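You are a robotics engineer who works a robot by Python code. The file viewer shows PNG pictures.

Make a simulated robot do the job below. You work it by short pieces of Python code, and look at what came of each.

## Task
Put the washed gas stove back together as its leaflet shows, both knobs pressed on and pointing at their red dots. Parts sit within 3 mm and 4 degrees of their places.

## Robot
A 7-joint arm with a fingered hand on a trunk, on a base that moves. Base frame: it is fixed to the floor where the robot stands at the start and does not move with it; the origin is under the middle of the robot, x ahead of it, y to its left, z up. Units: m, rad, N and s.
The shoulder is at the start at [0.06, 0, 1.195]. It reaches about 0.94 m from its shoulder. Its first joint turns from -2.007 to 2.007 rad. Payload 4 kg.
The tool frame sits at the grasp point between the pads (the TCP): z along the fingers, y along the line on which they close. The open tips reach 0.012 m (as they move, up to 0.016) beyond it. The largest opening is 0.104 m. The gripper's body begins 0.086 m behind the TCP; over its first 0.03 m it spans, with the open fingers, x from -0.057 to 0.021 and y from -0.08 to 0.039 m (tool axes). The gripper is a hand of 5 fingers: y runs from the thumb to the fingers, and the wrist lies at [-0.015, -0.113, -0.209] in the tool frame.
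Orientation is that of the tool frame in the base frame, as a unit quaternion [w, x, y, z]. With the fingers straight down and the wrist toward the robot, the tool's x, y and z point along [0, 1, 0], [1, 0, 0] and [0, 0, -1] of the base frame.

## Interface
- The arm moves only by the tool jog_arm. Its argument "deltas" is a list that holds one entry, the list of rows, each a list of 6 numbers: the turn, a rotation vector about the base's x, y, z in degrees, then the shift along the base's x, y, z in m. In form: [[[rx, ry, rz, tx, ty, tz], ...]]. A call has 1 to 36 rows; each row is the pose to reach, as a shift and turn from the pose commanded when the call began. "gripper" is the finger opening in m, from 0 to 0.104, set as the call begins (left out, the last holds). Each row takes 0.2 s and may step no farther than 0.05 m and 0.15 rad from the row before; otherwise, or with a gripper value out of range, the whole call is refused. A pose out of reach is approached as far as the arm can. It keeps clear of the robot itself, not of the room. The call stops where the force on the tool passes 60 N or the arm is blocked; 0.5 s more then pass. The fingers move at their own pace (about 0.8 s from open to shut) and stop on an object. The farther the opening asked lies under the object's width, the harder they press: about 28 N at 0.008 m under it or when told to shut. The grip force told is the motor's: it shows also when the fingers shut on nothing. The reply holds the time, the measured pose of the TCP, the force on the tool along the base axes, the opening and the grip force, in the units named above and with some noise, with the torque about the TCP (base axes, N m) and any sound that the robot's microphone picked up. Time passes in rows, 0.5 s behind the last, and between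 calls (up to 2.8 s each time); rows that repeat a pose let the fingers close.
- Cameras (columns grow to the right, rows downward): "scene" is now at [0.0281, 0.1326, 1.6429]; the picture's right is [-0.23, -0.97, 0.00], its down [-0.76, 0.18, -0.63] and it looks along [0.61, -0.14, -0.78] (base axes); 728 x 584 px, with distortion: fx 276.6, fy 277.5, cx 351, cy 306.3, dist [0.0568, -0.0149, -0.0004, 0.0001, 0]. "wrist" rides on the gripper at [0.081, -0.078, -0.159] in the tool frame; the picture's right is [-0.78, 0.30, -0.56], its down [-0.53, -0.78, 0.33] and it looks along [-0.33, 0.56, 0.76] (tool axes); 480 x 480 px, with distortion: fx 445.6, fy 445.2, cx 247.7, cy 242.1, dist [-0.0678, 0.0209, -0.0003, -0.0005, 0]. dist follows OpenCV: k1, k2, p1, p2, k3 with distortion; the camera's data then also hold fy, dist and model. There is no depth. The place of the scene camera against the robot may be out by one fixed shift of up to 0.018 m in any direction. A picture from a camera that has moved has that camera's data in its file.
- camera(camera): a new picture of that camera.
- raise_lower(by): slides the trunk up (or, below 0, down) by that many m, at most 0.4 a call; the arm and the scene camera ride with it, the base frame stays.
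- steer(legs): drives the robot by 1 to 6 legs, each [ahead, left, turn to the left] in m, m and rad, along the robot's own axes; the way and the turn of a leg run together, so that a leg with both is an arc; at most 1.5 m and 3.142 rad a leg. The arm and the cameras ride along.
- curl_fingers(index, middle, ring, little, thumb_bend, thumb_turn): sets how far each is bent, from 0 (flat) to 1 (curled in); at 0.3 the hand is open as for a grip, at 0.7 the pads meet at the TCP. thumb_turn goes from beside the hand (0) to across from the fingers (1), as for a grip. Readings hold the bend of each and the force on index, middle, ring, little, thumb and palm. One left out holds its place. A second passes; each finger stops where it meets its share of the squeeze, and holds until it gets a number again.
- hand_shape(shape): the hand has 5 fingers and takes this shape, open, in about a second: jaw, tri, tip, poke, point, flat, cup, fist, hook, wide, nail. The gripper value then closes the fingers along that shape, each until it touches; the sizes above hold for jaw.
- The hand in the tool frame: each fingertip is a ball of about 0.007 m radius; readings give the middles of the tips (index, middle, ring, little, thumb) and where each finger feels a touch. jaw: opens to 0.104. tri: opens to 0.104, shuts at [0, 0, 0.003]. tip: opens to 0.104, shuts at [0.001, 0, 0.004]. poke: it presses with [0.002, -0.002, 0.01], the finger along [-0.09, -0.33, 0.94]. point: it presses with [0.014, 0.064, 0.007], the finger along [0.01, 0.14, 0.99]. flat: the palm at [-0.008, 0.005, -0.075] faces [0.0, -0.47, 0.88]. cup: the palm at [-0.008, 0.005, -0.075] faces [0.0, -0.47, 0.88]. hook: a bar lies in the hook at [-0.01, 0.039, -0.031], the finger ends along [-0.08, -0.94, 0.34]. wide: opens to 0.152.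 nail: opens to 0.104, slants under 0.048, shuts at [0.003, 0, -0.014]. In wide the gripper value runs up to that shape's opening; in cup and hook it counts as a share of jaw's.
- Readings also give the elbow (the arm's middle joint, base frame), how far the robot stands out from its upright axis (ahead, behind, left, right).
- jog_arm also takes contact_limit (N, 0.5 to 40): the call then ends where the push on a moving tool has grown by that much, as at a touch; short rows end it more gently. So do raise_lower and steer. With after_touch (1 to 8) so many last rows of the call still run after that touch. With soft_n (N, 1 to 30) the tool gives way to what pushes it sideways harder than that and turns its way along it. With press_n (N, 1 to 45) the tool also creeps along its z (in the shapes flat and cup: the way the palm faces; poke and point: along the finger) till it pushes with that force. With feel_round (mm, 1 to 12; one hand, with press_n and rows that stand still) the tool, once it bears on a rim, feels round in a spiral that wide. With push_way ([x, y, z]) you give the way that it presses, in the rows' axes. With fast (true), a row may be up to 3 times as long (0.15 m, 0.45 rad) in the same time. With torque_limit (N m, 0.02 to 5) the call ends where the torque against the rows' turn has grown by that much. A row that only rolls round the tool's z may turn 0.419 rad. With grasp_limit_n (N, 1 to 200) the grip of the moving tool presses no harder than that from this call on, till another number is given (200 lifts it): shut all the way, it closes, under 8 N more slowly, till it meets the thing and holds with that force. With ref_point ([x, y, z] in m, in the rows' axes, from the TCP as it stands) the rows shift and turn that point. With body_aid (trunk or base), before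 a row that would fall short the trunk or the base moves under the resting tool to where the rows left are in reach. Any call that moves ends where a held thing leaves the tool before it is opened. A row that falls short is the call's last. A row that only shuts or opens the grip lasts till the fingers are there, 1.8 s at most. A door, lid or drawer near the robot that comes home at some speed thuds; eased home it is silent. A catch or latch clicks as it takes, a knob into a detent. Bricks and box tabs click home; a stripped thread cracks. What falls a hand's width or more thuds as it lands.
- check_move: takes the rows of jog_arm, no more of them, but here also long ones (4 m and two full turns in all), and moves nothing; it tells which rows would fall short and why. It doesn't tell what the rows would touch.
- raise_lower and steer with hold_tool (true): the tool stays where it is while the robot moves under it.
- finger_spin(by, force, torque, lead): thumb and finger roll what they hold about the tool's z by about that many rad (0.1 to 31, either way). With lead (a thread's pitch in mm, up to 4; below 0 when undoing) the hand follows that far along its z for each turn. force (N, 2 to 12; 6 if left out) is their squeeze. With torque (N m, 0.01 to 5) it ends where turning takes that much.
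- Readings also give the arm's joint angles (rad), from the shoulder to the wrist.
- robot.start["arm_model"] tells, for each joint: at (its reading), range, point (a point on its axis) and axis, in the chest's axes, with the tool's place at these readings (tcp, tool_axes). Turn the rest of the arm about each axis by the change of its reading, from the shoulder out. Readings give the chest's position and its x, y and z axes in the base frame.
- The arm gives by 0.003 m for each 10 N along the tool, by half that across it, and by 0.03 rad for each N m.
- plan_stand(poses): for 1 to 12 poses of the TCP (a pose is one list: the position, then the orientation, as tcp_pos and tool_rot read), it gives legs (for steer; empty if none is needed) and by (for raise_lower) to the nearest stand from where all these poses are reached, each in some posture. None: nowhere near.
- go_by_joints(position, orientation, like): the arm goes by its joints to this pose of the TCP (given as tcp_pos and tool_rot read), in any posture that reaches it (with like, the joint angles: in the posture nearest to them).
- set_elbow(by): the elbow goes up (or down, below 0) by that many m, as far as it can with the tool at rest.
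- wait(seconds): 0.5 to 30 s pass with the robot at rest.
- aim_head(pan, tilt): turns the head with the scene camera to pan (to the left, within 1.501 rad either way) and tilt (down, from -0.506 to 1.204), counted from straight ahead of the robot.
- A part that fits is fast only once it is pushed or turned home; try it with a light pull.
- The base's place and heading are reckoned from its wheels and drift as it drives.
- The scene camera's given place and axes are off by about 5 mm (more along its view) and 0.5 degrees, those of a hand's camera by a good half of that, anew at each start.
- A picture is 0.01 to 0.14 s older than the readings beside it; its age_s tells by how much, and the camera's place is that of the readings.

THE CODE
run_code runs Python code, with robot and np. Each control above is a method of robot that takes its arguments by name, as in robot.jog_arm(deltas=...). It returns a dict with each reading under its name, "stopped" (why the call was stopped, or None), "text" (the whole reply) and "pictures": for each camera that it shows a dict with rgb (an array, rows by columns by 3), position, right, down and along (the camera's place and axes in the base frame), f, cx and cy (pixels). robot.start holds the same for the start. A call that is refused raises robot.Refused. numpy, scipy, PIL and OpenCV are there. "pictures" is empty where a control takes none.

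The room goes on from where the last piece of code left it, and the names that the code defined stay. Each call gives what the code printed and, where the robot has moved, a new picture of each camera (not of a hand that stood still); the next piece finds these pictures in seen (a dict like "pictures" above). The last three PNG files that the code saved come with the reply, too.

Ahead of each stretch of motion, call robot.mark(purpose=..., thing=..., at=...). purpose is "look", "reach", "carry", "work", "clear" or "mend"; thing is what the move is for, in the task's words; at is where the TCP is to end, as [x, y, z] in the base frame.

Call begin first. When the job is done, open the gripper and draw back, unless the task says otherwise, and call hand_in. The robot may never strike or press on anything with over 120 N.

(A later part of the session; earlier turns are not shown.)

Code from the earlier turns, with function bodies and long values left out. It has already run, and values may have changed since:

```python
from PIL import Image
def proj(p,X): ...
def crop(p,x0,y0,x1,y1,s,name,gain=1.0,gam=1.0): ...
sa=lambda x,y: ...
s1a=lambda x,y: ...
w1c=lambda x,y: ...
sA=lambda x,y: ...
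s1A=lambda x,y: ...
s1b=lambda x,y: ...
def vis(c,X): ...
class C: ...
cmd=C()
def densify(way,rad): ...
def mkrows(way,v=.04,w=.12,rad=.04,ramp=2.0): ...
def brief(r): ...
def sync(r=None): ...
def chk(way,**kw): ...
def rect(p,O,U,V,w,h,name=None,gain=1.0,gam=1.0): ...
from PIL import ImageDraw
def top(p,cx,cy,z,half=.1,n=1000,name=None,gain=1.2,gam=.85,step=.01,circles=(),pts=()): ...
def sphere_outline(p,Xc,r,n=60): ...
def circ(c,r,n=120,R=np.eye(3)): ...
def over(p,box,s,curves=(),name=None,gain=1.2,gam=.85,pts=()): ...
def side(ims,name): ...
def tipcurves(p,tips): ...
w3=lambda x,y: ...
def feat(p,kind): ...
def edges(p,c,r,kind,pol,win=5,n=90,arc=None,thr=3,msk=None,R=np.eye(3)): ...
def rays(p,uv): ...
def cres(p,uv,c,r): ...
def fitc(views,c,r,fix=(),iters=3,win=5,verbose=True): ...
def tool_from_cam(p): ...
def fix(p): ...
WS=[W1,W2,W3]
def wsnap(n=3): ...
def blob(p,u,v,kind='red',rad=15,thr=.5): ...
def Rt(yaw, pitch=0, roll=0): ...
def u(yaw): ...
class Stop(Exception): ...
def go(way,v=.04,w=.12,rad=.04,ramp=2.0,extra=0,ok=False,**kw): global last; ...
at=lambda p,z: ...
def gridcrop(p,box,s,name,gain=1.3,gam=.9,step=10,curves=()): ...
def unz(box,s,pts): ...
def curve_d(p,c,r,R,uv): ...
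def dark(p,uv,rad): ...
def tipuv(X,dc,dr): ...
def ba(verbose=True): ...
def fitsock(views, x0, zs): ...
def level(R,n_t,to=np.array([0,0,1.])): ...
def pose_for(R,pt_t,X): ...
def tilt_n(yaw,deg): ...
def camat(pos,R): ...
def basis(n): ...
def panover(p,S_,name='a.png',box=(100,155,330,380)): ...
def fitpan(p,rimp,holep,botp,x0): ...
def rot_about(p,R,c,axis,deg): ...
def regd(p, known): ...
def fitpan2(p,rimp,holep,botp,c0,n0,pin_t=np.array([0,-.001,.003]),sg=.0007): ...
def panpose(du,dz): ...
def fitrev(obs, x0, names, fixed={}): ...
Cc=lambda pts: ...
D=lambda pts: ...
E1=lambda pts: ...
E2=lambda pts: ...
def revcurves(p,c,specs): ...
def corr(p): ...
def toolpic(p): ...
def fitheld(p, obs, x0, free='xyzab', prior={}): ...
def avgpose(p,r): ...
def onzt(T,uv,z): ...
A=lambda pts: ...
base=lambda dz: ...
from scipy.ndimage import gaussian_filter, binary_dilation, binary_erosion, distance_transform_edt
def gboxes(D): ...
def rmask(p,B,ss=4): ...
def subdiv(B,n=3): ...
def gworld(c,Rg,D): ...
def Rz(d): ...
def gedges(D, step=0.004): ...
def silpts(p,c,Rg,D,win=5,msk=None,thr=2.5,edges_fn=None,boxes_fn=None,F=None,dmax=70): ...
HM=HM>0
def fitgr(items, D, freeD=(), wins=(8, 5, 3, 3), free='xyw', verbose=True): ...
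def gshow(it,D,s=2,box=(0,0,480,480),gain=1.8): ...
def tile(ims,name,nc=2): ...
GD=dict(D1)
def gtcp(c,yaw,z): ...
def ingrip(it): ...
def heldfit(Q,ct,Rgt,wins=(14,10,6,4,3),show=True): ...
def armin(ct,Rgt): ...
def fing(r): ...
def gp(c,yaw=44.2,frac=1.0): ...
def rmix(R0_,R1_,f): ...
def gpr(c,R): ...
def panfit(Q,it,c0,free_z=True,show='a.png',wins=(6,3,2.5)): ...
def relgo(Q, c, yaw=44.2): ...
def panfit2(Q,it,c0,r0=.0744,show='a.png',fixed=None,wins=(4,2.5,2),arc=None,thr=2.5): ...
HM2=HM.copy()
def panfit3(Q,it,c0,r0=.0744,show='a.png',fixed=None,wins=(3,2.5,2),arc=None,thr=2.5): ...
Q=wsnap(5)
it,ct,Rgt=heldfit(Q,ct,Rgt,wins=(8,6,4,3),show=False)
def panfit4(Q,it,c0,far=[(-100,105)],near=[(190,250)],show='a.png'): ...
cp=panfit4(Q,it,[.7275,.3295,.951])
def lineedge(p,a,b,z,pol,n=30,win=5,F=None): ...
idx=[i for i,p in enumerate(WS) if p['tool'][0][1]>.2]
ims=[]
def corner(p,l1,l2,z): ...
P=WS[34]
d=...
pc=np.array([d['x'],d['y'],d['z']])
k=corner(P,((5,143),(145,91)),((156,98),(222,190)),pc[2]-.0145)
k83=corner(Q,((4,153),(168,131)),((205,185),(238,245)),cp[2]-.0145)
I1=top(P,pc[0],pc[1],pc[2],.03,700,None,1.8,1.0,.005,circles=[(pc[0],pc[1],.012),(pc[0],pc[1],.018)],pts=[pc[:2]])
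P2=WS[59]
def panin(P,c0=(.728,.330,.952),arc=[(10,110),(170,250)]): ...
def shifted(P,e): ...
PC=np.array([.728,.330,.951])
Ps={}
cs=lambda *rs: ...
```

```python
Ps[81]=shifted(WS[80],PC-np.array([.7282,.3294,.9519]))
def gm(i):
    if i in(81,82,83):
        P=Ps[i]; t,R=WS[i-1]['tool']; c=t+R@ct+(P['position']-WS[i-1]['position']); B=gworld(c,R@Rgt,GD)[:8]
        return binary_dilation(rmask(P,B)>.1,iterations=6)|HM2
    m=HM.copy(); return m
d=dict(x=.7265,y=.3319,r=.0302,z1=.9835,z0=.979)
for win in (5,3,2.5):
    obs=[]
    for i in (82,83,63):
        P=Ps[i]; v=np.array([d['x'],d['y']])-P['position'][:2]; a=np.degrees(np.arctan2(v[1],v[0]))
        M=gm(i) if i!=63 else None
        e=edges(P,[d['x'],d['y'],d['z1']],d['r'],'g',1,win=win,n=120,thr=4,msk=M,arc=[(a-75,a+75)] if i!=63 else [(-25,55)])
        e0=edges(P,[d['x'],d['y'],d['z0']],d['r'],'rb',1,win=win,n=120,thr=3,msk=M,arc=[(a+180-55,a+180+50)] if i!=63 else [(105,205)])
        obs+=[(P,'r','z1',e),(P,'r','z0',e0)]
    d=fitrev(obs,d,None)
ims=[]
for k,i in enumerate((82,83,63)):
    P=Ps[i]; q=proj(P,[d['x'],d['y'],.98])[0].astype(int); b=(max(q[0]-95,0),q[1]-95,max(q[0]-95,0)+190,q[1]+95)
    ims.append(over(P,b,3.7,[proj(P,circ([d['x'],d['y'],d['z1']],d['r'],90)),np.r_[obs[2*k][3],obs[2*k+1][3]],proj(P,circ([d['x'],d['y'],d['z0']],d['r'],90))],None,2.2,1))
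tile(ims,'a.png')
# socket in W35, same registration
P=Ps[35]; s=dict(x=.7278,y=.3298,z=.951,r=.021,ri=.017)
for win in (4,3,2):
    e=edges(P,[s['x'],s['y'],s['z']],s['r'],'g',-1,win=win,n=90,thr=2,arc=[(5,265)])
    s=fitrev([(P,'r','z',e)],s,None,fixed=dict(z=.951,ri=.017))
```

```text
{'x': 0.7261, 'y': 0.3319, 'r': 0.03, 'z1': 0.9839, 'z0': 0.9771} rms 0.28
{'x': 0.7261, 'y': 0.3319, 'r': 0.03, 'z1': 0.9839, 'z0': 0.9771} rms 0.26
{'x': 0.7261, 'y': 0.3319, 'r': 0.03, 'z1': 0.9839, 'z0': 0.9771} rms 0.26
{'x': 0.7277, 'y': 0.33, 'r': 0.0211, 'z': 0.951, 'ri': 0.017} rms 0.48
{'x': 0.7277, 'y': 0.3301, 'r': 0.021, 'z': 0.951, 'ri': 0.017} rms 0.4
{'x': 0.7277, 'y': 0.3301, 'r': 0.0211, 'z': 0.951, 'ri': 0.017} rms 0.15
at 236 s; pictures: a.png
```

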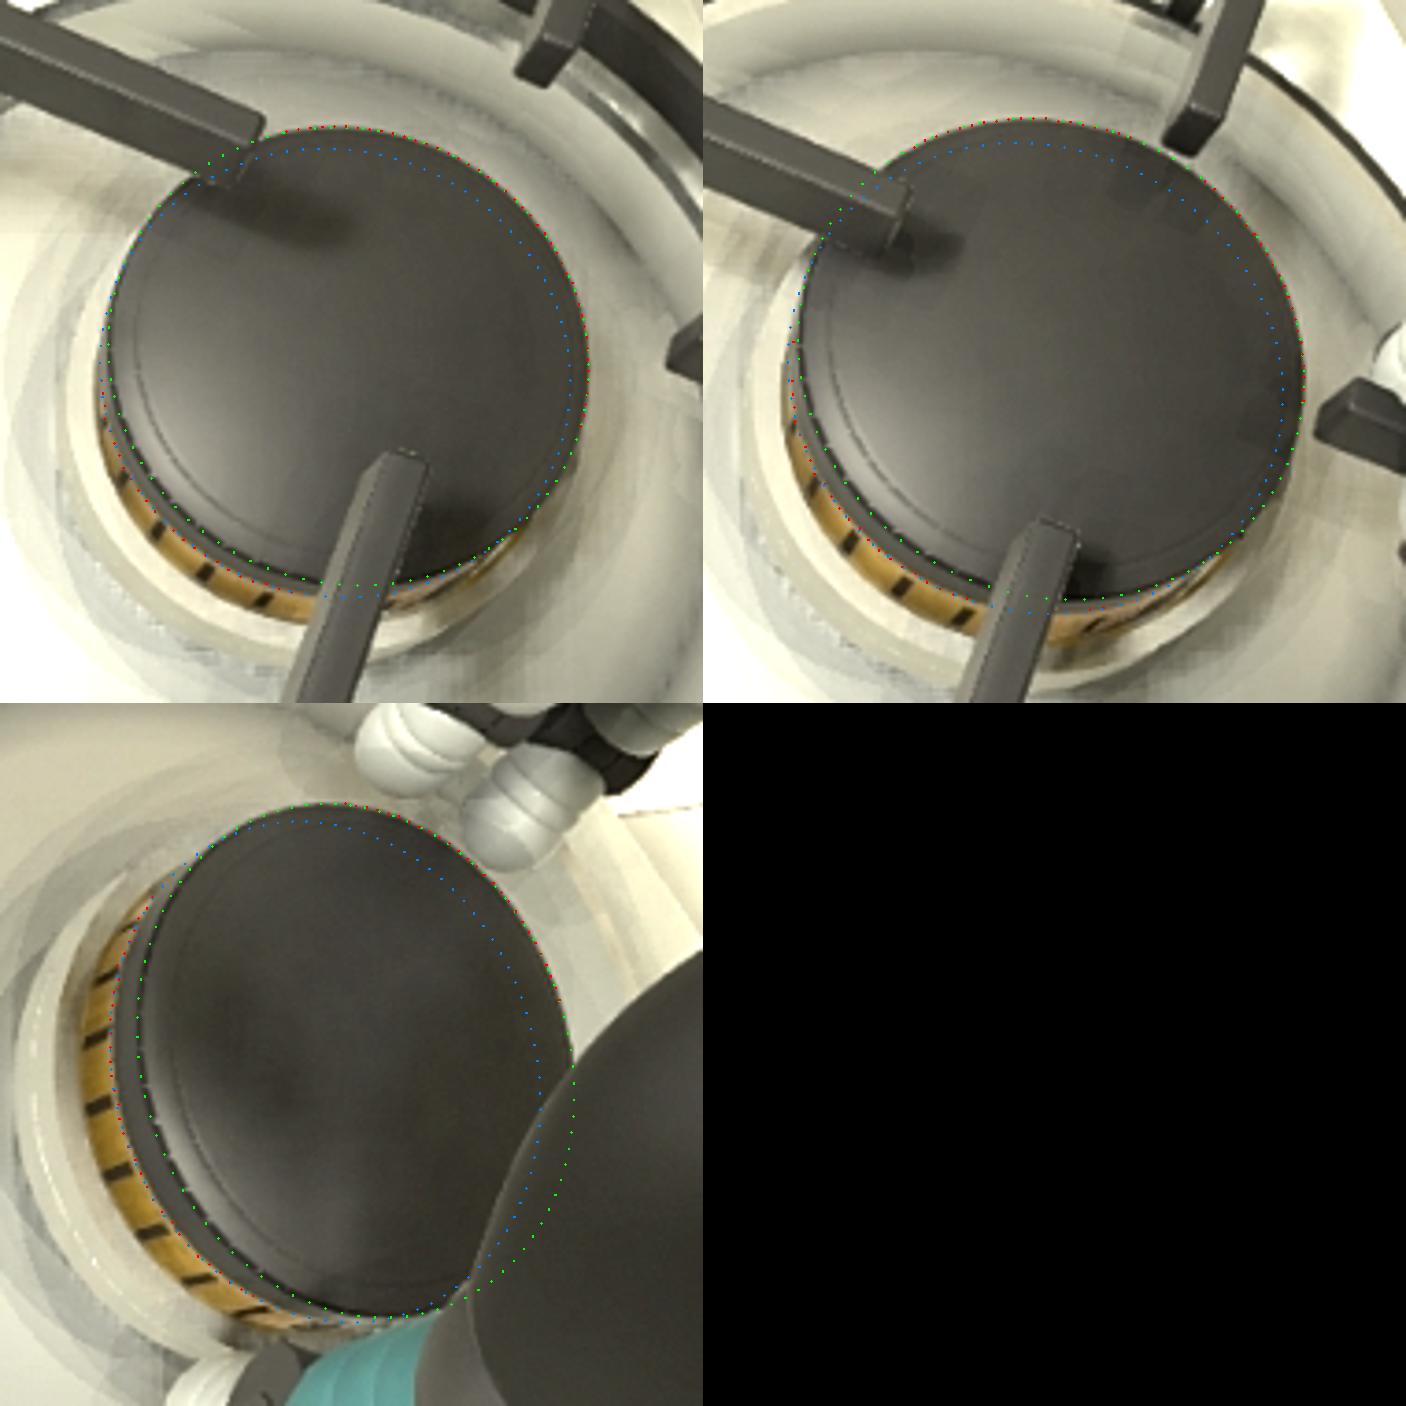

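```python
p0=cmd.p.copy()
r=go([(p0+[.0012,.0013,-.0002],cmd.R),(p0+[.0012,.0013,-.0022],cmd.R)],v=.0012,rad=.0005,ramp=1,extra=1,contact_limit=4,ok=True); fing(r)
Q=wsnap(4); it,ct,Rgt=heldfit(Q,ct,Rgt,wins=(6,4,3),show=False)
cp=panfit4(Q,it,cp,show=None); print(it['c']-cp)
if np.linalg.norm((it['c']-cp)[:2])<.002:
    robot.mark(purpose="clear",thing="grate",at=[float(x) for x in cmd.p])
    r=robot.jog_arm(deltas=[[[0]*6]],gripper=0.034); fing(r); print(r['shape'])
    Q=wsnap(4); it=dict(p=Q,c=it['c'],R=it['R']); fitgr([it],GD,(),wins=(8,6,4,3),free='xyzabw')
    cp=panfit4(Q,it,cp); print(it['c']-cp)
```

```text
{'stopped': "stopped in row 6: the force on the tool changed by as much as was asked; the commanded pose now lies on the row's line, as far along as the tool got", 'time_s': 238.0, 'tcp_pos': [0.76, 0.3008, 1.0035], 'ft_force': [-0.2, -0.1, -0.9], 'ft_torque': [-0.15, -0.1, -0.01], 'grip_width': 0.0007, 'grip_force': 27.4, 'finger forces': [12.8, 13.4, 3.6, 0.0, 25.7, 0.1], 'joint angles': [-0.463, 0.853, 0.19, 1.417, 0.15, 0.171, -0.234]}
   touch [[0.0085, 0.0005, 0.0041], [-0.0083, 0.0021, 0.0028], [-0.0295, -0.0001, -0.0028], None, [-0.0009, -0.0039, 0.003]]
   joints allow a turn about the tool's z of [2.094, -1.745]
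   stopped in row 6 the force on the tool changed by as much as was asked; the commanded pose now lies on the row's line, as far along as the tool got
238.0 [0.7, 0.7, 0.75, 0.76, 0.69, 1.0] [12.8, 13.4, 3.6, 0.0, 25.7, 0.1] 27.4 None
[[0.0088, 0.0041, 0.0037], [-0.0074, 0.006, 0.0048], [-0.0265, -0.0027, -0.0088], [-0.0381, -0.0019, -0.0217], [-0.0015, -0.0073, 0.0028]]
[[0.0085, 0.0005, 0.0041], [-0.0083, 0.0021, 0.0028], [-0.0295, -0.0001, -0.0028], None, [-0.0009, -0.0039, 0.003]]
W84 tcp [0.759  0.3012 1.0048] err mm [0. 0. 0.] deg [0. 0. 0.]
rms 0.57 mad 0.22 {}
123 [0.7268 0.3318 0.9379] [ 0.03  0.14 44.82]
in tool [ 0.0369 -0.0111  0.0705] [174.58  -4.94  84.05]
{'x': 0.7266, 'y': 0.3303, 'z': 0.9524, 'r': 0.0744} rms 0.1
{'x': 0.7266, 'y': 0.3303, 'z': 0.9524, 'r': 0.0744} rms 0.1
{'x': 0.7266, 'y': 0.3303, 'z': 0.9524, 'r': 0.0744} rms 0.1
62
[ 0.0001  0.0015 -0.0145]
239.6 [0.57, 0.57, 0.95, 0.96, 0.56, 1.0] [0.0, 0.0, 0.0, 0.0, 0.0, 0.0] 0.0 [-0.01, 0.16, -0.1]
[[0.0092, 0.0244, 0.004], [-0.0082, 0.0252, 0.0036], [-0.0254, -0.0069, -0.0544], [-0.0352, -0.0088, -0.061], [0.0, -0.0254, 0.0034]]
None
tri
W85 tcp [0.7591 0.3009 1.0049] err mm [ 0.1 -0.3  0.1] deg [0.03 0.07 0.02]
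rms 0.48 mad 0.17 {}
135 [0.7267 0.3316 0.9381] [-0.03  0.13 44.82]
{'x': 0.7266, 'y': 0.3303, 'z': 0.9524, 'r': 0.0744} rms 0.09
{'x': 0.7266, 'y': 0.3302, 'z': 0.9524, 'r': 0.0744} rms 0.09
{'x': 0.7266, 'y': 0.3302, 'z': 0.9524, 'r': 0.0744} rms 0.09
62
[ 0.0001  0.0014 -0.0143]
at 240 s; pictures: scene, wrist, a.png
```

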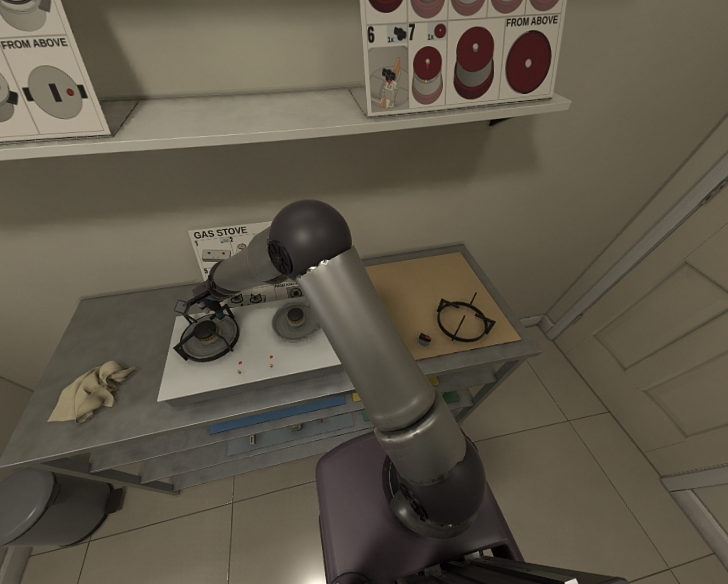

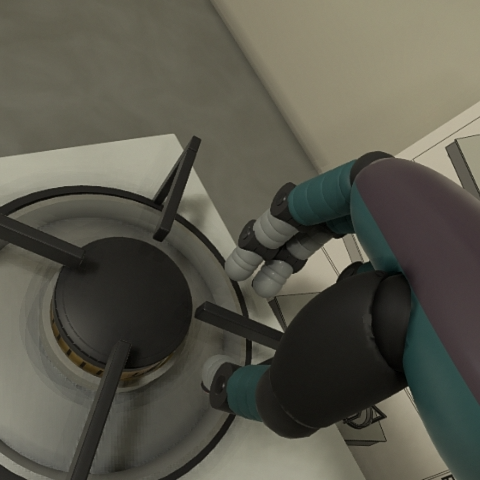

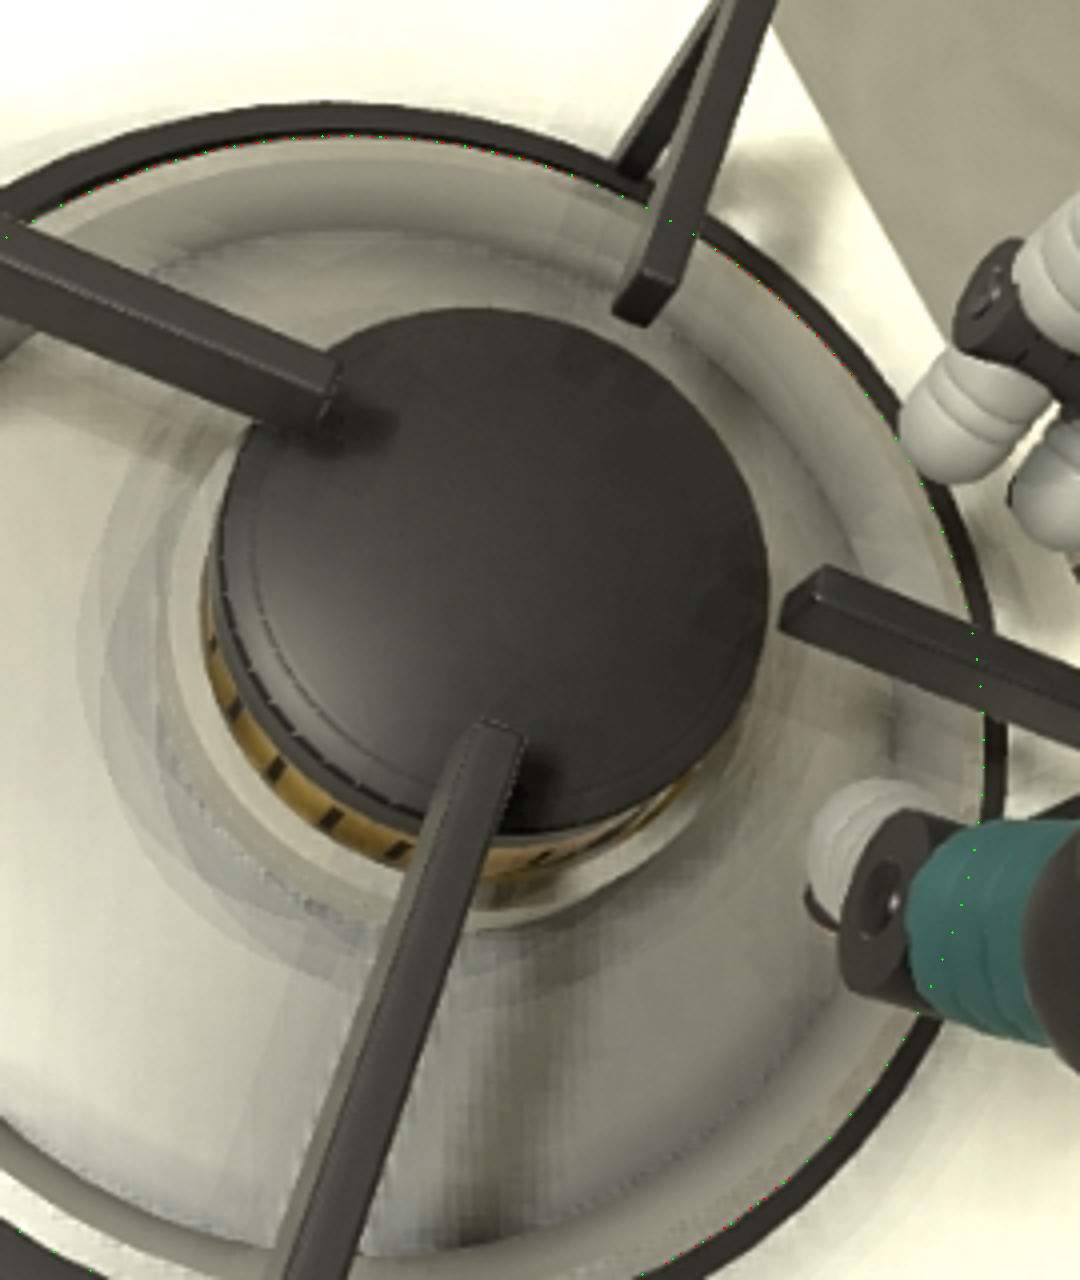

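```python
GL=dict(it)
idx=[i for i,p in enumerate(WS) if -.05<p['tool'][0][1]<.2]
print([i+1 for i in idx])
ims=[]
for i in idx[:30]:
    im=Image.fromarray(WS[i]['rgb']).resize((300,300)); ImageDraw.Draw(im).text((5,5),'W%d'%(i+1),fill=(255,255,0)); ims.append(im)
tile(ims,'a.png',5)
```

```text
[25, 26, 27, 28, 29, 30, 31, 42, 43, 44, 47, 48, 49, 50, 51, 66, 67, 68, 69, 70]
at 240 s; pictures: a.png
```

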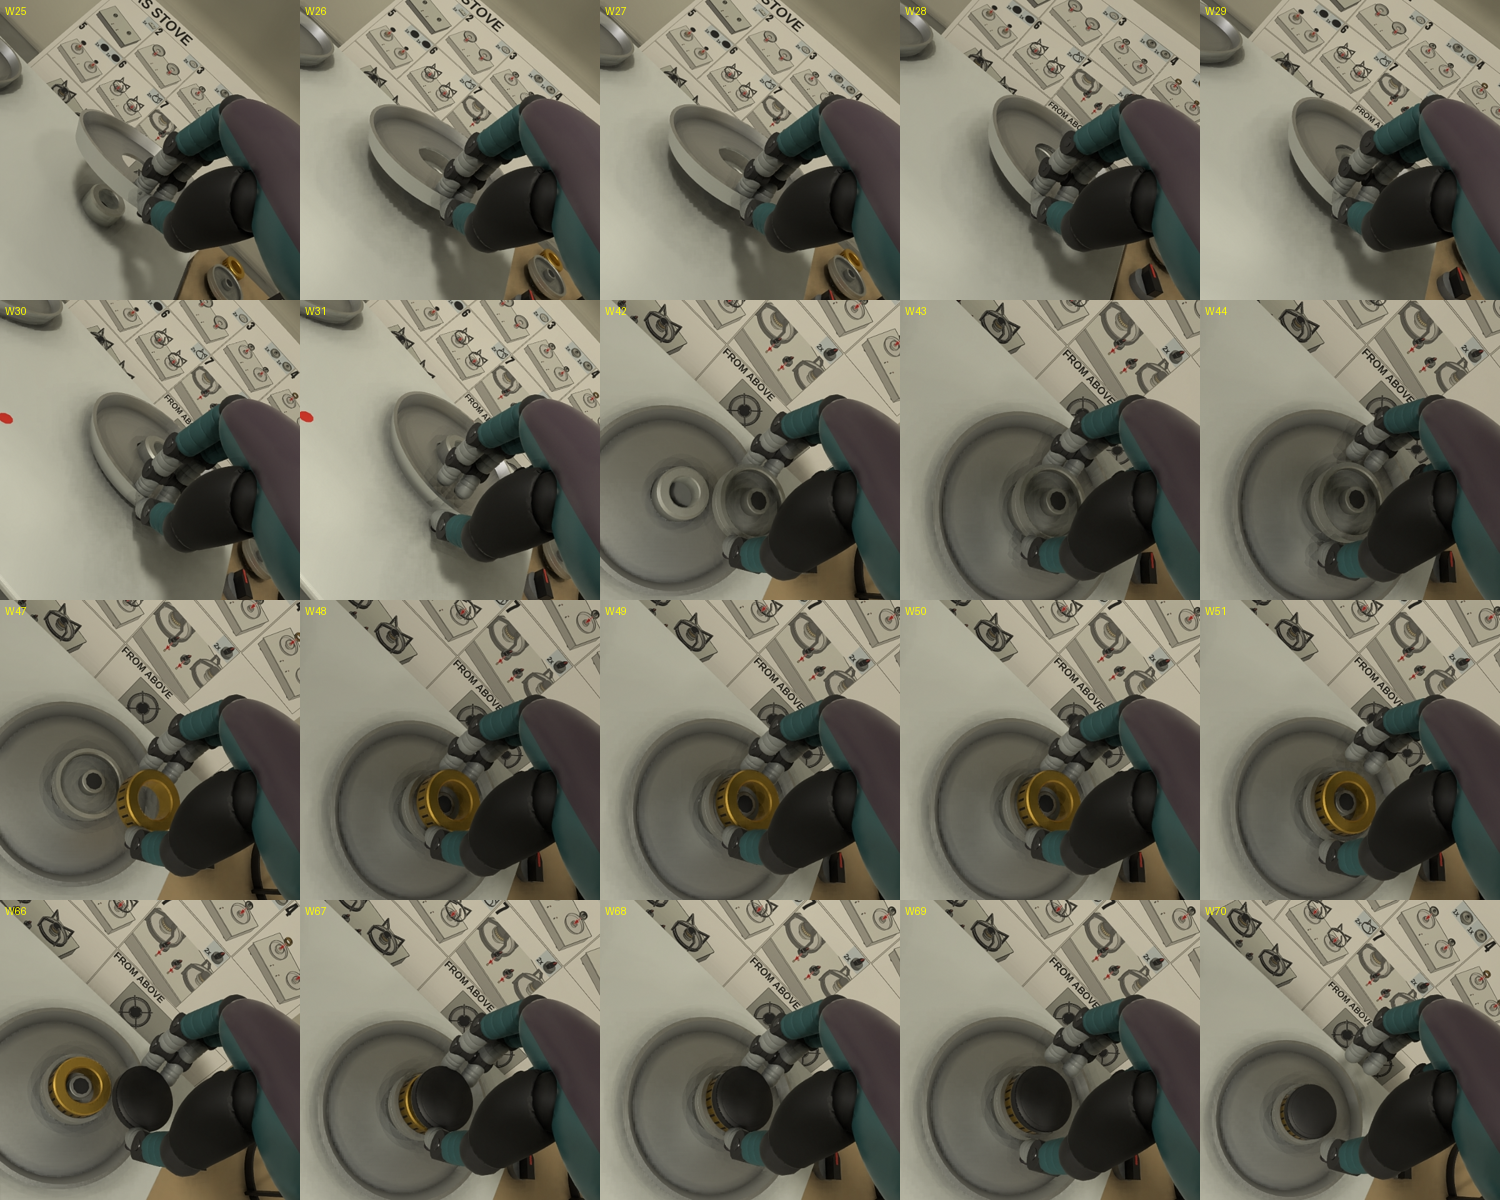

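```python
PR=np.array([.724,.079,.951])
for i in (42,66,69,70):
    c_=panin(WS[i-1],(.724,.079,.952),arc=[(0,110),(130,235)]); Ps[i]=shifted(WS[i-1],PR-c_); print(i,Ps[i]['position'])
P=Ps[42]; s=dict(x=.724,y=.079,z=.951,r=.021)
for win in (5,3,2):
    e=edges(P,[s['x'],s['y'],s['z']],s['r'],'g',-1,win=win,n=90,thr=2,arc=[(-40,260)])
    s=fitrev([(P,'r','z',e)],s,None,fixed=dict(z=.951))
i0=over(P,(60,240,200,380),5,[proj(P,circ([s['x'],s['y'],s['z']],s['r'],90)),e],None,1.8,1)
ims=[i0]
for fx in (dict(z1=.9839,z0=.9771),{}):
  d=dict(x=.724,y=.079,r=.023,z1=.9839,z0=.9771)
  for win in (7,4,2.5):
    obs=[]
    for i in (69,70):
        P=Ps[i]; v=np.array([d['x'],d['y']])-P['position'][:2]; a=np.degrees(np.arctan2(v[1],v[0]))
        e=edges(P,[d['x'],d['y'],d['z1']],d['r'],'g',1,win=win,n=120,thr=4,arc=[(a-75,a+75)] if i==70 else [(-25,45)])
        e0=edges(P,[d['x'],d['y'],d['z0']],d['r'],'rb',1,win=win,n=120,thr=3,arc=[(a+180-50,a+180+50)])
        obs+=[(P,'r','z1',e),(P,'r','z0',e0)]
    d=fitrev(obs,d,None,fixed=fx)
for k,i in enumerate((69,70)):
    P=Ps[i]; q=proj(P,[d['x'],d['y'],.98])[0].astype(int); b=(max(q[0]-80,0),q[1]-80,max(q[0]-80,0)+160,q[1]+80)
    ims.append(over(P,b,4.4,[proj(P,circ([d['x'],d['y'],d['z1']],d['r'],90)),np.r_[obs[2*k][3],obs[2*k+1][3]],proj(P,circ([d['x'],d['y'],d['z0']],d['r'],90))],None,2.2,1))
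ims.append(top(Ps[66],*PR[:2],.9771,.035,700,None,1.8,1,.01,circles=[(PR[0],PR[1],.0225)],pts=[PR[:2]]))
tile(ims,'a.png')
```

```text
{'x': 0.7254, 'y': 0.0803, 'z': 0.9524, 'r': 0.0744} rms 2.9
{'x': 0.7258, 'y': 0.08, 'z': 0.952, 'r': 0.0744} rms 1.37
{'x': 0.726, 'y': 0.0799, 'z': 0.9517, 'r': 0.0744} rms 1.17
42 [0.6359 0.1128 1.1588]
{'x': 0.7244, 'y': 0.0807, 'z': 0.9525, 'r': 0.0744} rms 2.0
{'x': 0.725, 'y': 0.0804, 'z': 0.9522, 'r': 0.0744} rms 0.67
{'x': 0.7251, 'y': 0.0803, 'z': 0.9521, 'r': 0.0744} rms 0.28
66 [0.6366 0.1031 1.1711]
{'x': 0.7275, 'y': 0.0813, 'z': 0.947, 'r': 0.0744} rms 1.49
{'x': 0.7275, 'y': 0.0814, 'z': 0.947, 'r': 0.0744} rms 1.14
{'x': 0.7273, 'y': 0.0814, 'z': 0.9472, 'r': 0.0744} rms 0.98
69 [0.6254 0.1387 1.149 ]
{'x': 0.7273, 'y': 0.0805, 'z': 0.9472, 'r': 0.0744} rms 1.42
{'x': 0.7274, 'y': 0.0807, 'z': 0.9468, 'r': 0.0744} rms 1.01
{'x': 0.7274, 'y': 0.0808, 'z': 0.9468, 'r': 0.0744} rms 0.79
70 [0.624  0.1404 1.2039]
{'x': 0.7221, 'y': 0.0808, 'r': 0.0213, 'z': 0.951} rms 0.21
{'x': 0.7221, 'y': 0.0808, 'r': 0.0213, 'z': 0.951} rms 0.23
{'x': 0.7221, 'y': 0.0808, 'r': 0.0213, 'z': 0.951} rms 0.22
{'x': 0.7202, 'y': 0.0769, 'r': 0.0235, 'z1': 0.9839, 'z0': 0.9771} rms 1.75
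{'x': 0.72, 'y': 0.0768, 'r': 0.0236, 'z1': 0.9839, 'z0': 0.9771} rms 0.43
{'x': 0.72, 'y': 0.0768, 'r': 0.0236, 'z1': 0.9839, 'z0': 0.9771} rms 0.43
{'x': 0.7184, 'y': 0.0779, 'r': 0.0234, 'z1': 0.9868, 'z0': 0.9813} rms 1.66
{'x': 0.7184, 'y': 0.0777, 'r': 0.0233, 'z1': 0.9869, 'z0': 0.9803} rms 0.27
{'x': 0.7184, 'y': 0.0777, 'r': 0.0233, 'z1': 0.9869, 'z0': 0.9803} rms 0.28
at 240 s; pictures: a.png
```

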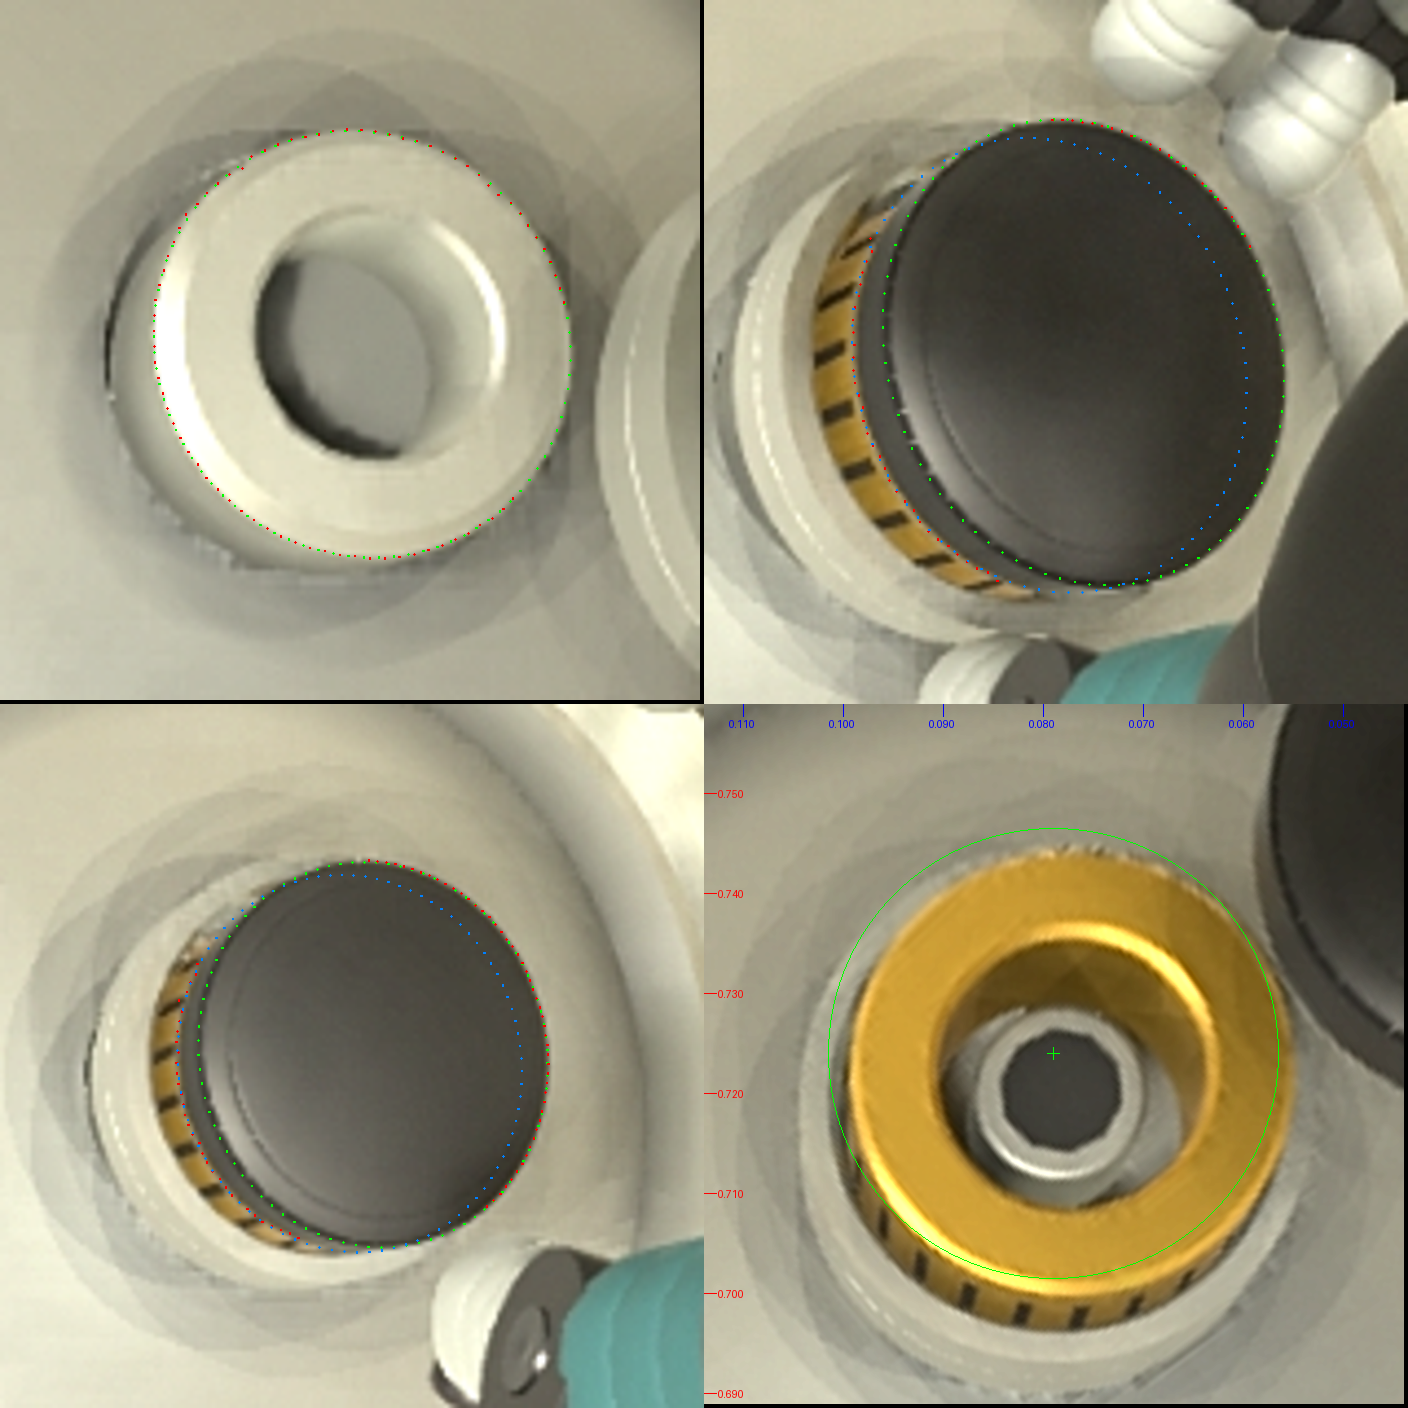

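```python
ims=[]
for i in (42,66,69,70):
    P=Ps[i]
    ims.append(over(P,(0,150,300,480),2.4,[proj(P,circ(PR,.0744,120))],None,1.7,1))
tile(ims,'a.png')
tile([top(Ps[i],*PR[:2],.951,.085,720,None,1.8,1,.02,circles=[(PR[0],PR[1],.0744)],pts=[PR[:2]]) for i in (42,66,69,70)],'b.png')
```

```text
at 240 s; pictures: a.png, b.png
```

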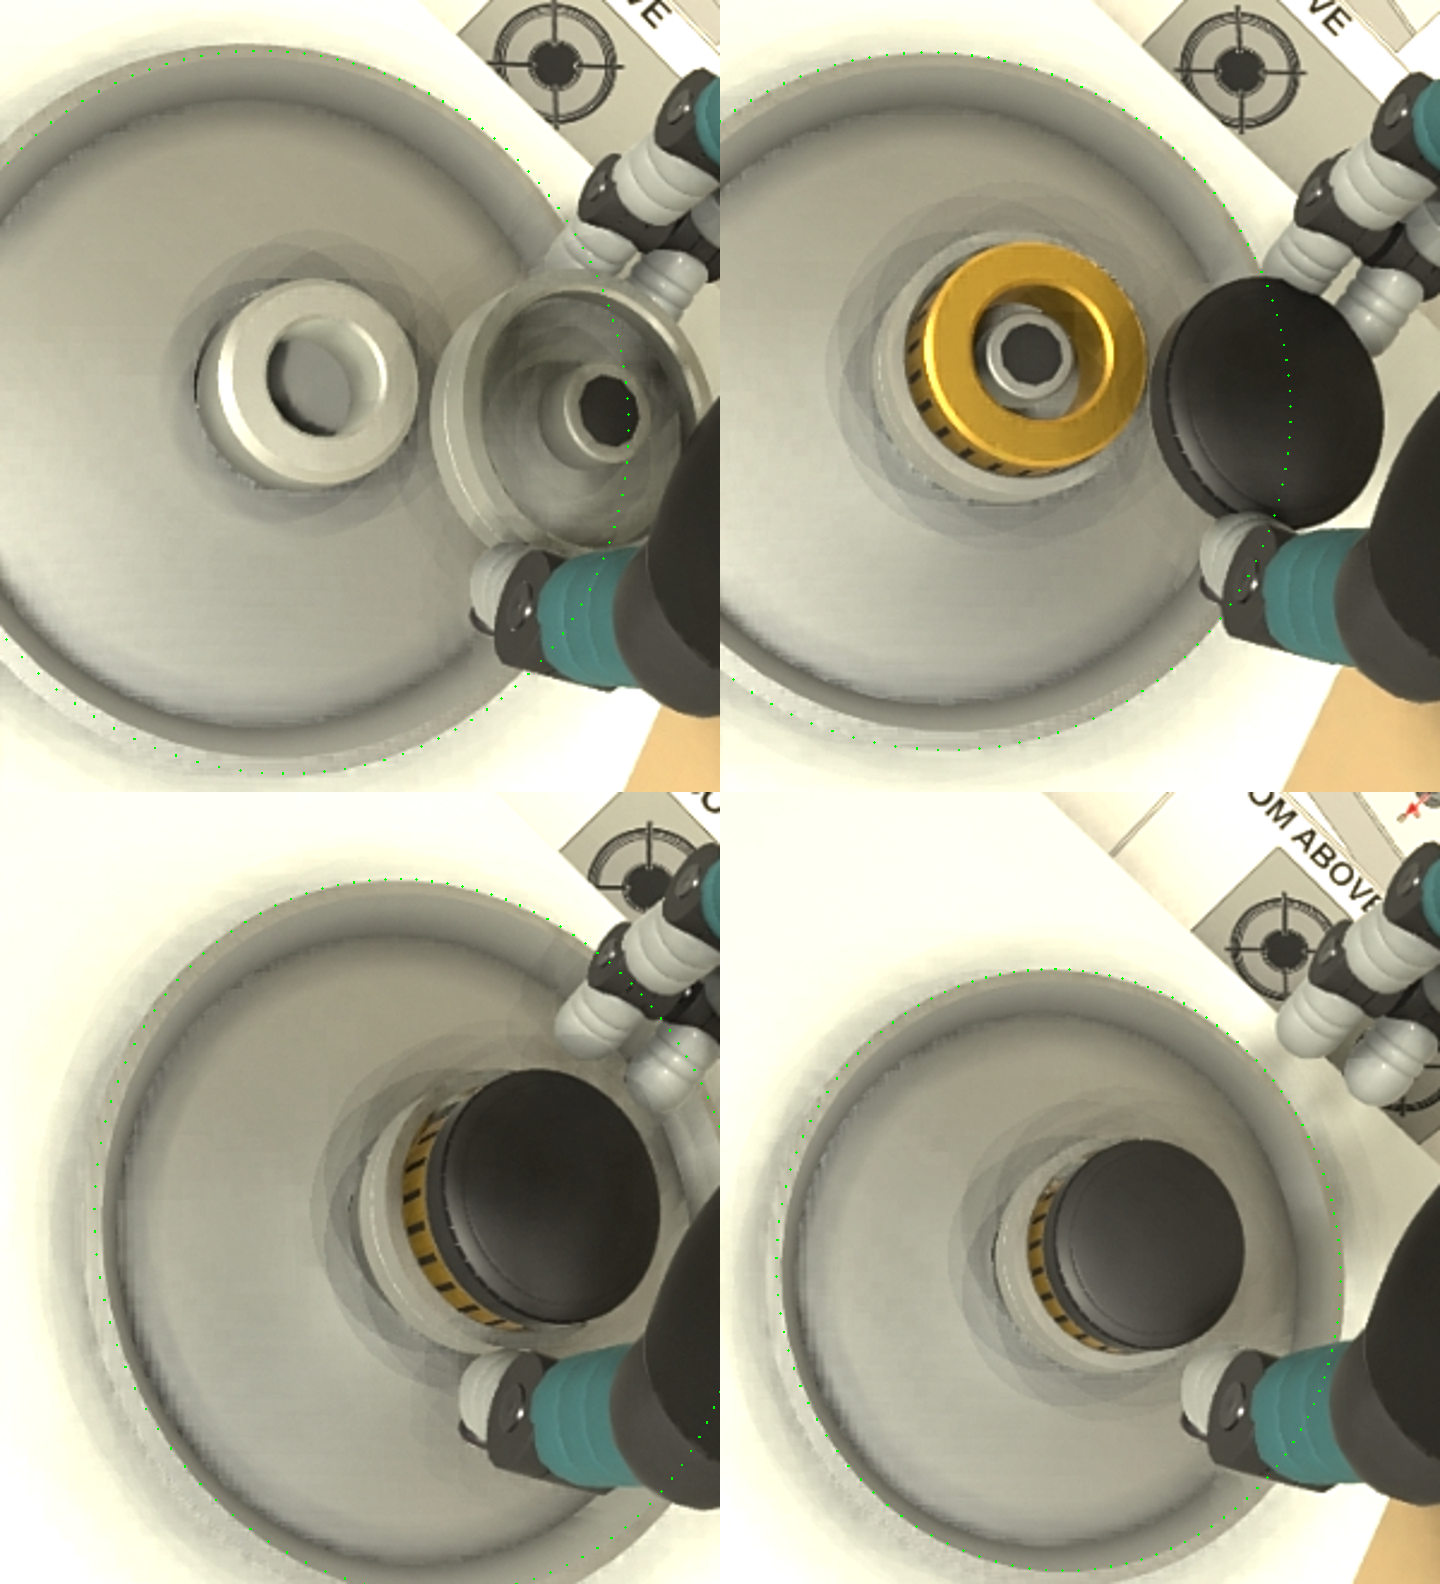

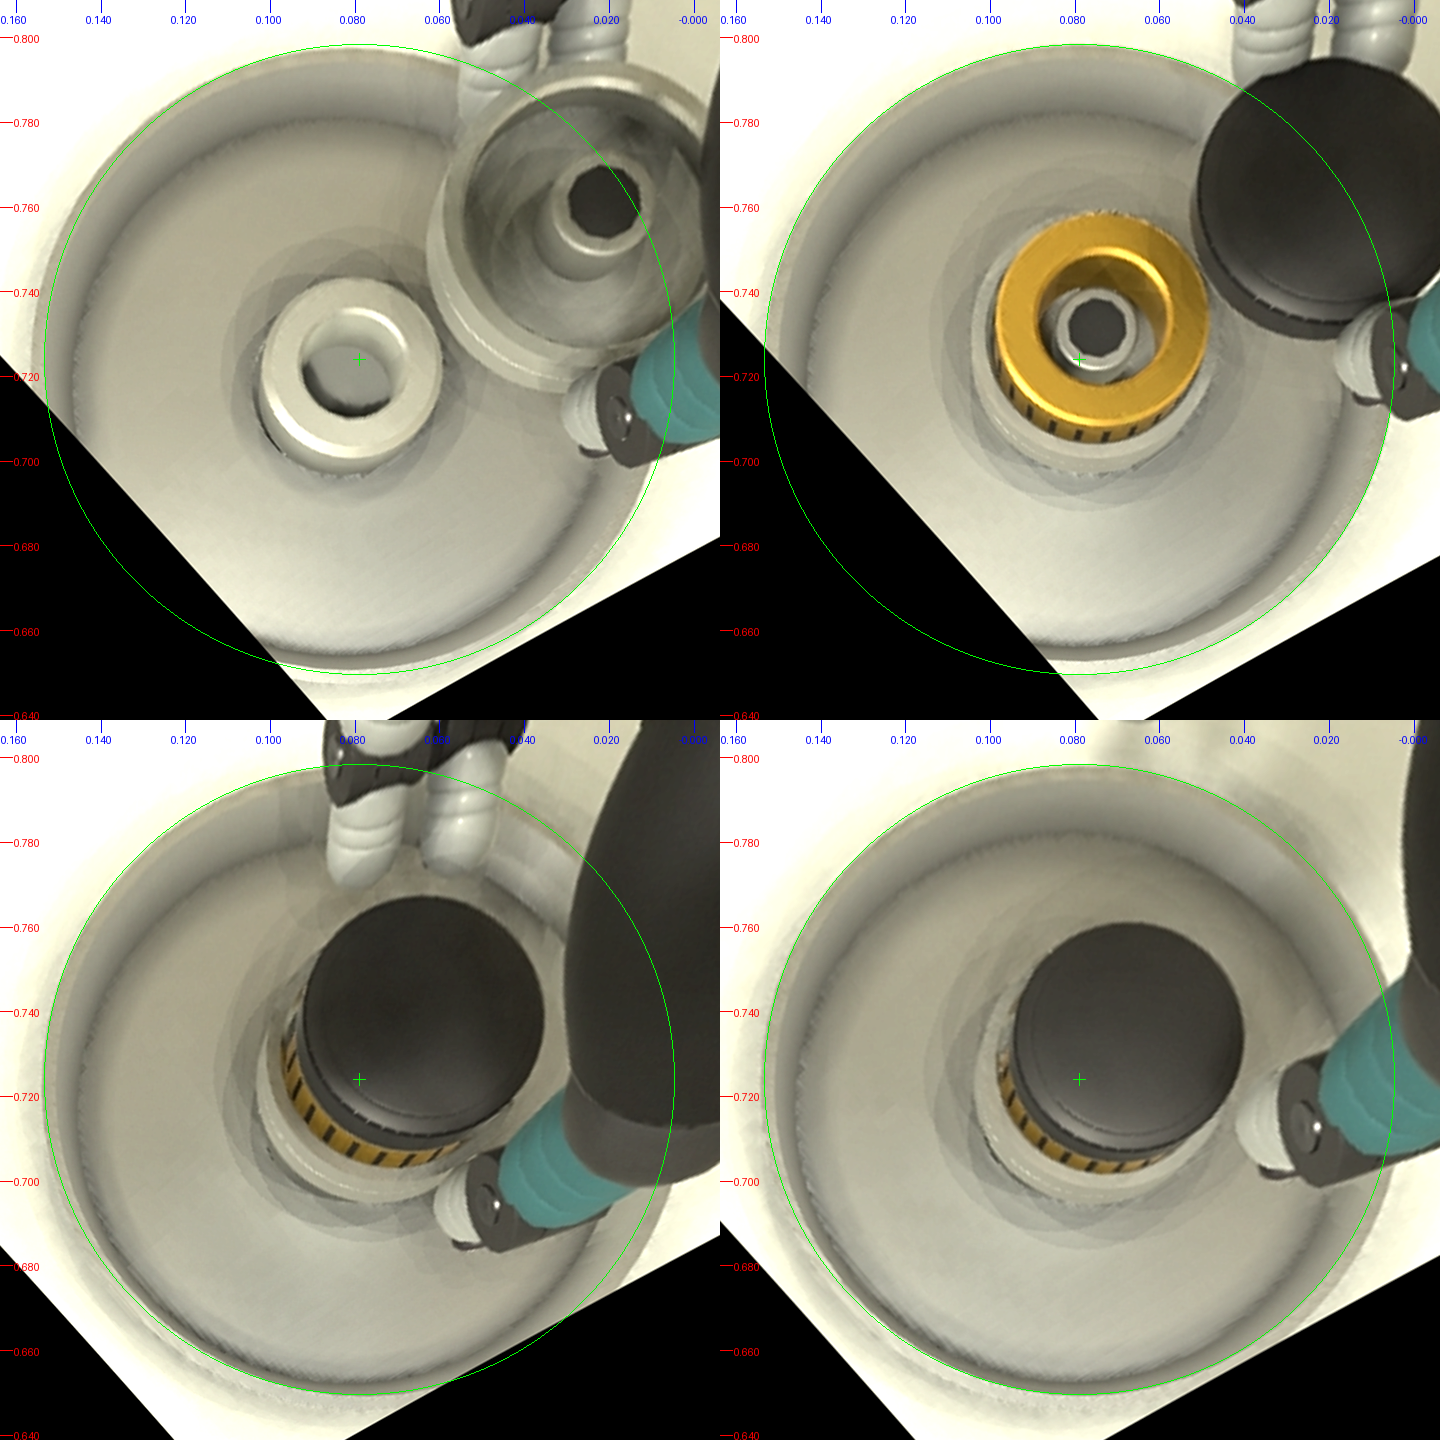

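```python
def panin2(P,c0,ri=None,far=(-15,100),near=(120,245),msk=HM2,ri0=.0712):
    d=dict(x=c0[0],y=c0[1],z=c0[2],r=.0744,ri=ri or ri0)
    for win in (7,4,2.5,2):
        c=[d['x'],d['y'],d['z']]
        e=edges(P,c,d['r'],'g',1,win=win,n=180,thr=3,msk=msk,arc=[far]); e2=edges(P,c,d['ri'],'g',1,win=win,n=180,thr=3,msk=msk,arc=[near])
        import io,contextlib
        with contextlib.redirect_stdout(io.StringIO() if win!=2 else __import__('sys').stdout):
            d=fitrev([(P,'r','z',e),(P,'ri','z',e2)],d,None,fixed=dict(r=.0744,ri=ri) if ri else dict(r=.0744))
    return np.array([d['x'],d['y'],d['z']])
for i in (42,47,66,69,70): panin2(WS[i-1],(.724,.080,.952))
for i in (35,54,60,63): panin2(WS[i-1],(.728,.330,.952),far=(10,110),near=(150,250))
```

```text
{'x': 0.7239, 'y': 0.0829, 'z': 0.9534, 'ri': 0.0712, 'r': 0.0744} rms 0.15
{'x': 0.723, 'y': 0.0796, 'z': 0.9518, 'ri': 0.0711, 'r': 0.0744} rms 0.2
{'x': 0.725, 'y': 0.0803, 'z': 0.9523, 'ri': 0.0711, 'r': 0.0744} rms 0.14
{'x': 0.7234, 'y': 0.0818, 'z': 0.9517, 'ri': 0.0712, 'r': 0.0744} rms 0.13
{'x': 0.7235, 'y': 0.0816, 'z': 0.952, 'ri': 0.0712, 'r': 0.0744} rms 0.14
{'x': 0.7293, 'y': 0.3298, 'z': 0.9521, 'ri': 0.0713, 'r': 0.0744} rms 0.14
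{'x': 0.7273, 'y': 0.3308, 'z': 0.953, 'ri': 0.0711, 'r': 0.0744} rms 0.16
{'x': 0.7278, 'y': 0.3292, 'z': 0.9523, 'ri': 0.0709, 'r': 0.0744} rms 0.24
{'x': 0.7275, 'y': 0.3306, 'z': 0.953, 'ri': 0.0712, 'r': 0.0744} rms 0.12
at 240 s; pictures: none, as the robot has not moved
```

```python
RI=.07115
for i in (42,47,66,69,70): Ps[i]=shifted(WS[i-1],PR-panin2(WS[i-1],(.724,.080,.952),ri=RI))
P=Ps[42]; s=dict(x=.724,y=.079,z=.951,r=.021)
for win in (5,3,2):
    e=edges(P,[s['x'],s['y'],s['z']],s['r'],'g',-1,win=win,n=90,thr=2,arc=[(-40,260)])
    s=fitrev([(P,'r','z',e)],s,None,fixed=dict(z=.951))
print('socket r=.0211:'); fitrev([(P,'r','z',e)],s,None,fixed=dict(r=.0211))
for fx in (dict(z1=.9839,z0=.9771),{}):
  d=dict(x=.724,y=.079,r=.023,z1=.9839,z0=.9771)
  for win in (7,4,2.5):
    obs=[]
    for i in (69,70):
        P=Ps[i]; v=np.array([d['x'],d['y']])-P['position'][:2]; a=np.degrees(np.arctan2(v[1],v[0]))
        e=edges(P,[d['x'],d['y'],d['z1']],d['r'],'g',1,win=win,n=120,thr=4,arc=[(a-75,a+75)] if i==70 else [(-25,45)])
        e0=edges(P,[d['x'],d['y'],d['z0']],d['r'],'rb',1,win=win,n=120,thr=3,arc=[(a+180-50,a+180+50)])
        obs+=[(P,'r','z1',e),(P,'r','z0',e0)]
    d=fitrev(obs,d,None,fixed=fx)
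tile([top(Ps[42],*PR[:2],.951,.035,700,None,1.8,1,.01,circles=[(PR[0],PR[1],.021)],pts=[PR[:2]]),top(Ps[47],*PR[:2],.964,.035,700,None,1.8,1,.01,circles=[(PR[0],PR[1],.0265)],pts=[PR[:2]]),
top(Ps[66],*PR[:2],.9771,.035,700,None,1.8,1,.01,circles=[(PR[0],PR[1],.0225)],pts=[PR[:2]]),top(Ps[70],*PR[:2],.9839,.035,700,None,2.2,1,.01,circles=[(PR[0],PR[1],.0233)],pts=[PR[:2]])],'a.png')
```

```text
{'x': 0.7238, 'y': 0.0829, 'z': 0.9535, 'r': 0.0744, 'ri': 0.0712} rms 0.15
{'x': 0.7231, 'y': 0.0796, 'z': 0.9516, 'r': 0.0744, 'ri': 0.0712} rms 0.2
{'x': 0.7251, 'y': 0.0803, 'z': 0.9521, 'r': 0.0744, 'ri': 0.0712} rms 0.14
{'x': 0.7233, 'y': 0.0818, 'z': 0.9518, 'r': 0.0744, 'ri': 0.0712} rms 0.13
{'x': 0.7234, 'y': 0.0816, 'z': 0.9521, 'r': 0.0744, 'ri': 0.0712} rms 0.14
{'x': 0.7235, 'y': 0.0782, 'r': 0.0211, 'z': 0.951} rms 0.21
{'x': 0.7235, 'y': 0.0781, 'r': 0.0211, 'z': 0.951} rms 0.24
{'x': 0.7235, 'y': 0.0781, 'r': 0.0211, 'z': 0.951} rms 0.22
socket r=.0211:
{'x': 0.7234, 'y': 0.0782, 'z': 0.9511, 'r': 0.0211} rms 0.22
{'x': 0.7215, 'y': 0.0777, 'r': 0.023, 'z1': 0.9839, 'z0': 0.9771} rms 0.24
{'x': 0.7215, 'y': 0.0777, 'r': 0.023, 'z1': 0.9839, 'z0': 0.9771} rms 0.24
{'x': 0.7215, 'y': 0.0777, 'r': 0.023, 'z1': 0.9839, 'z0': 0.9771} rms 0.24
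{'x': 0.7211, 'y': 0.078, 'r': 0.0229, 'z1': 0.9848, 'z0': 0.978} rms 0.22
{'x': 0.7211, 'y': 0.078, 'r': 0.023, 'z1': 0.9846, 'z0': 0.9781} rms 0.23
{'x': 0.7211, 'y': 0.078, 'r': 0.023, 'z1': 0.9846, 'z0': 0.9781} rms 0.23
at 240 s; pictures: a.png
```

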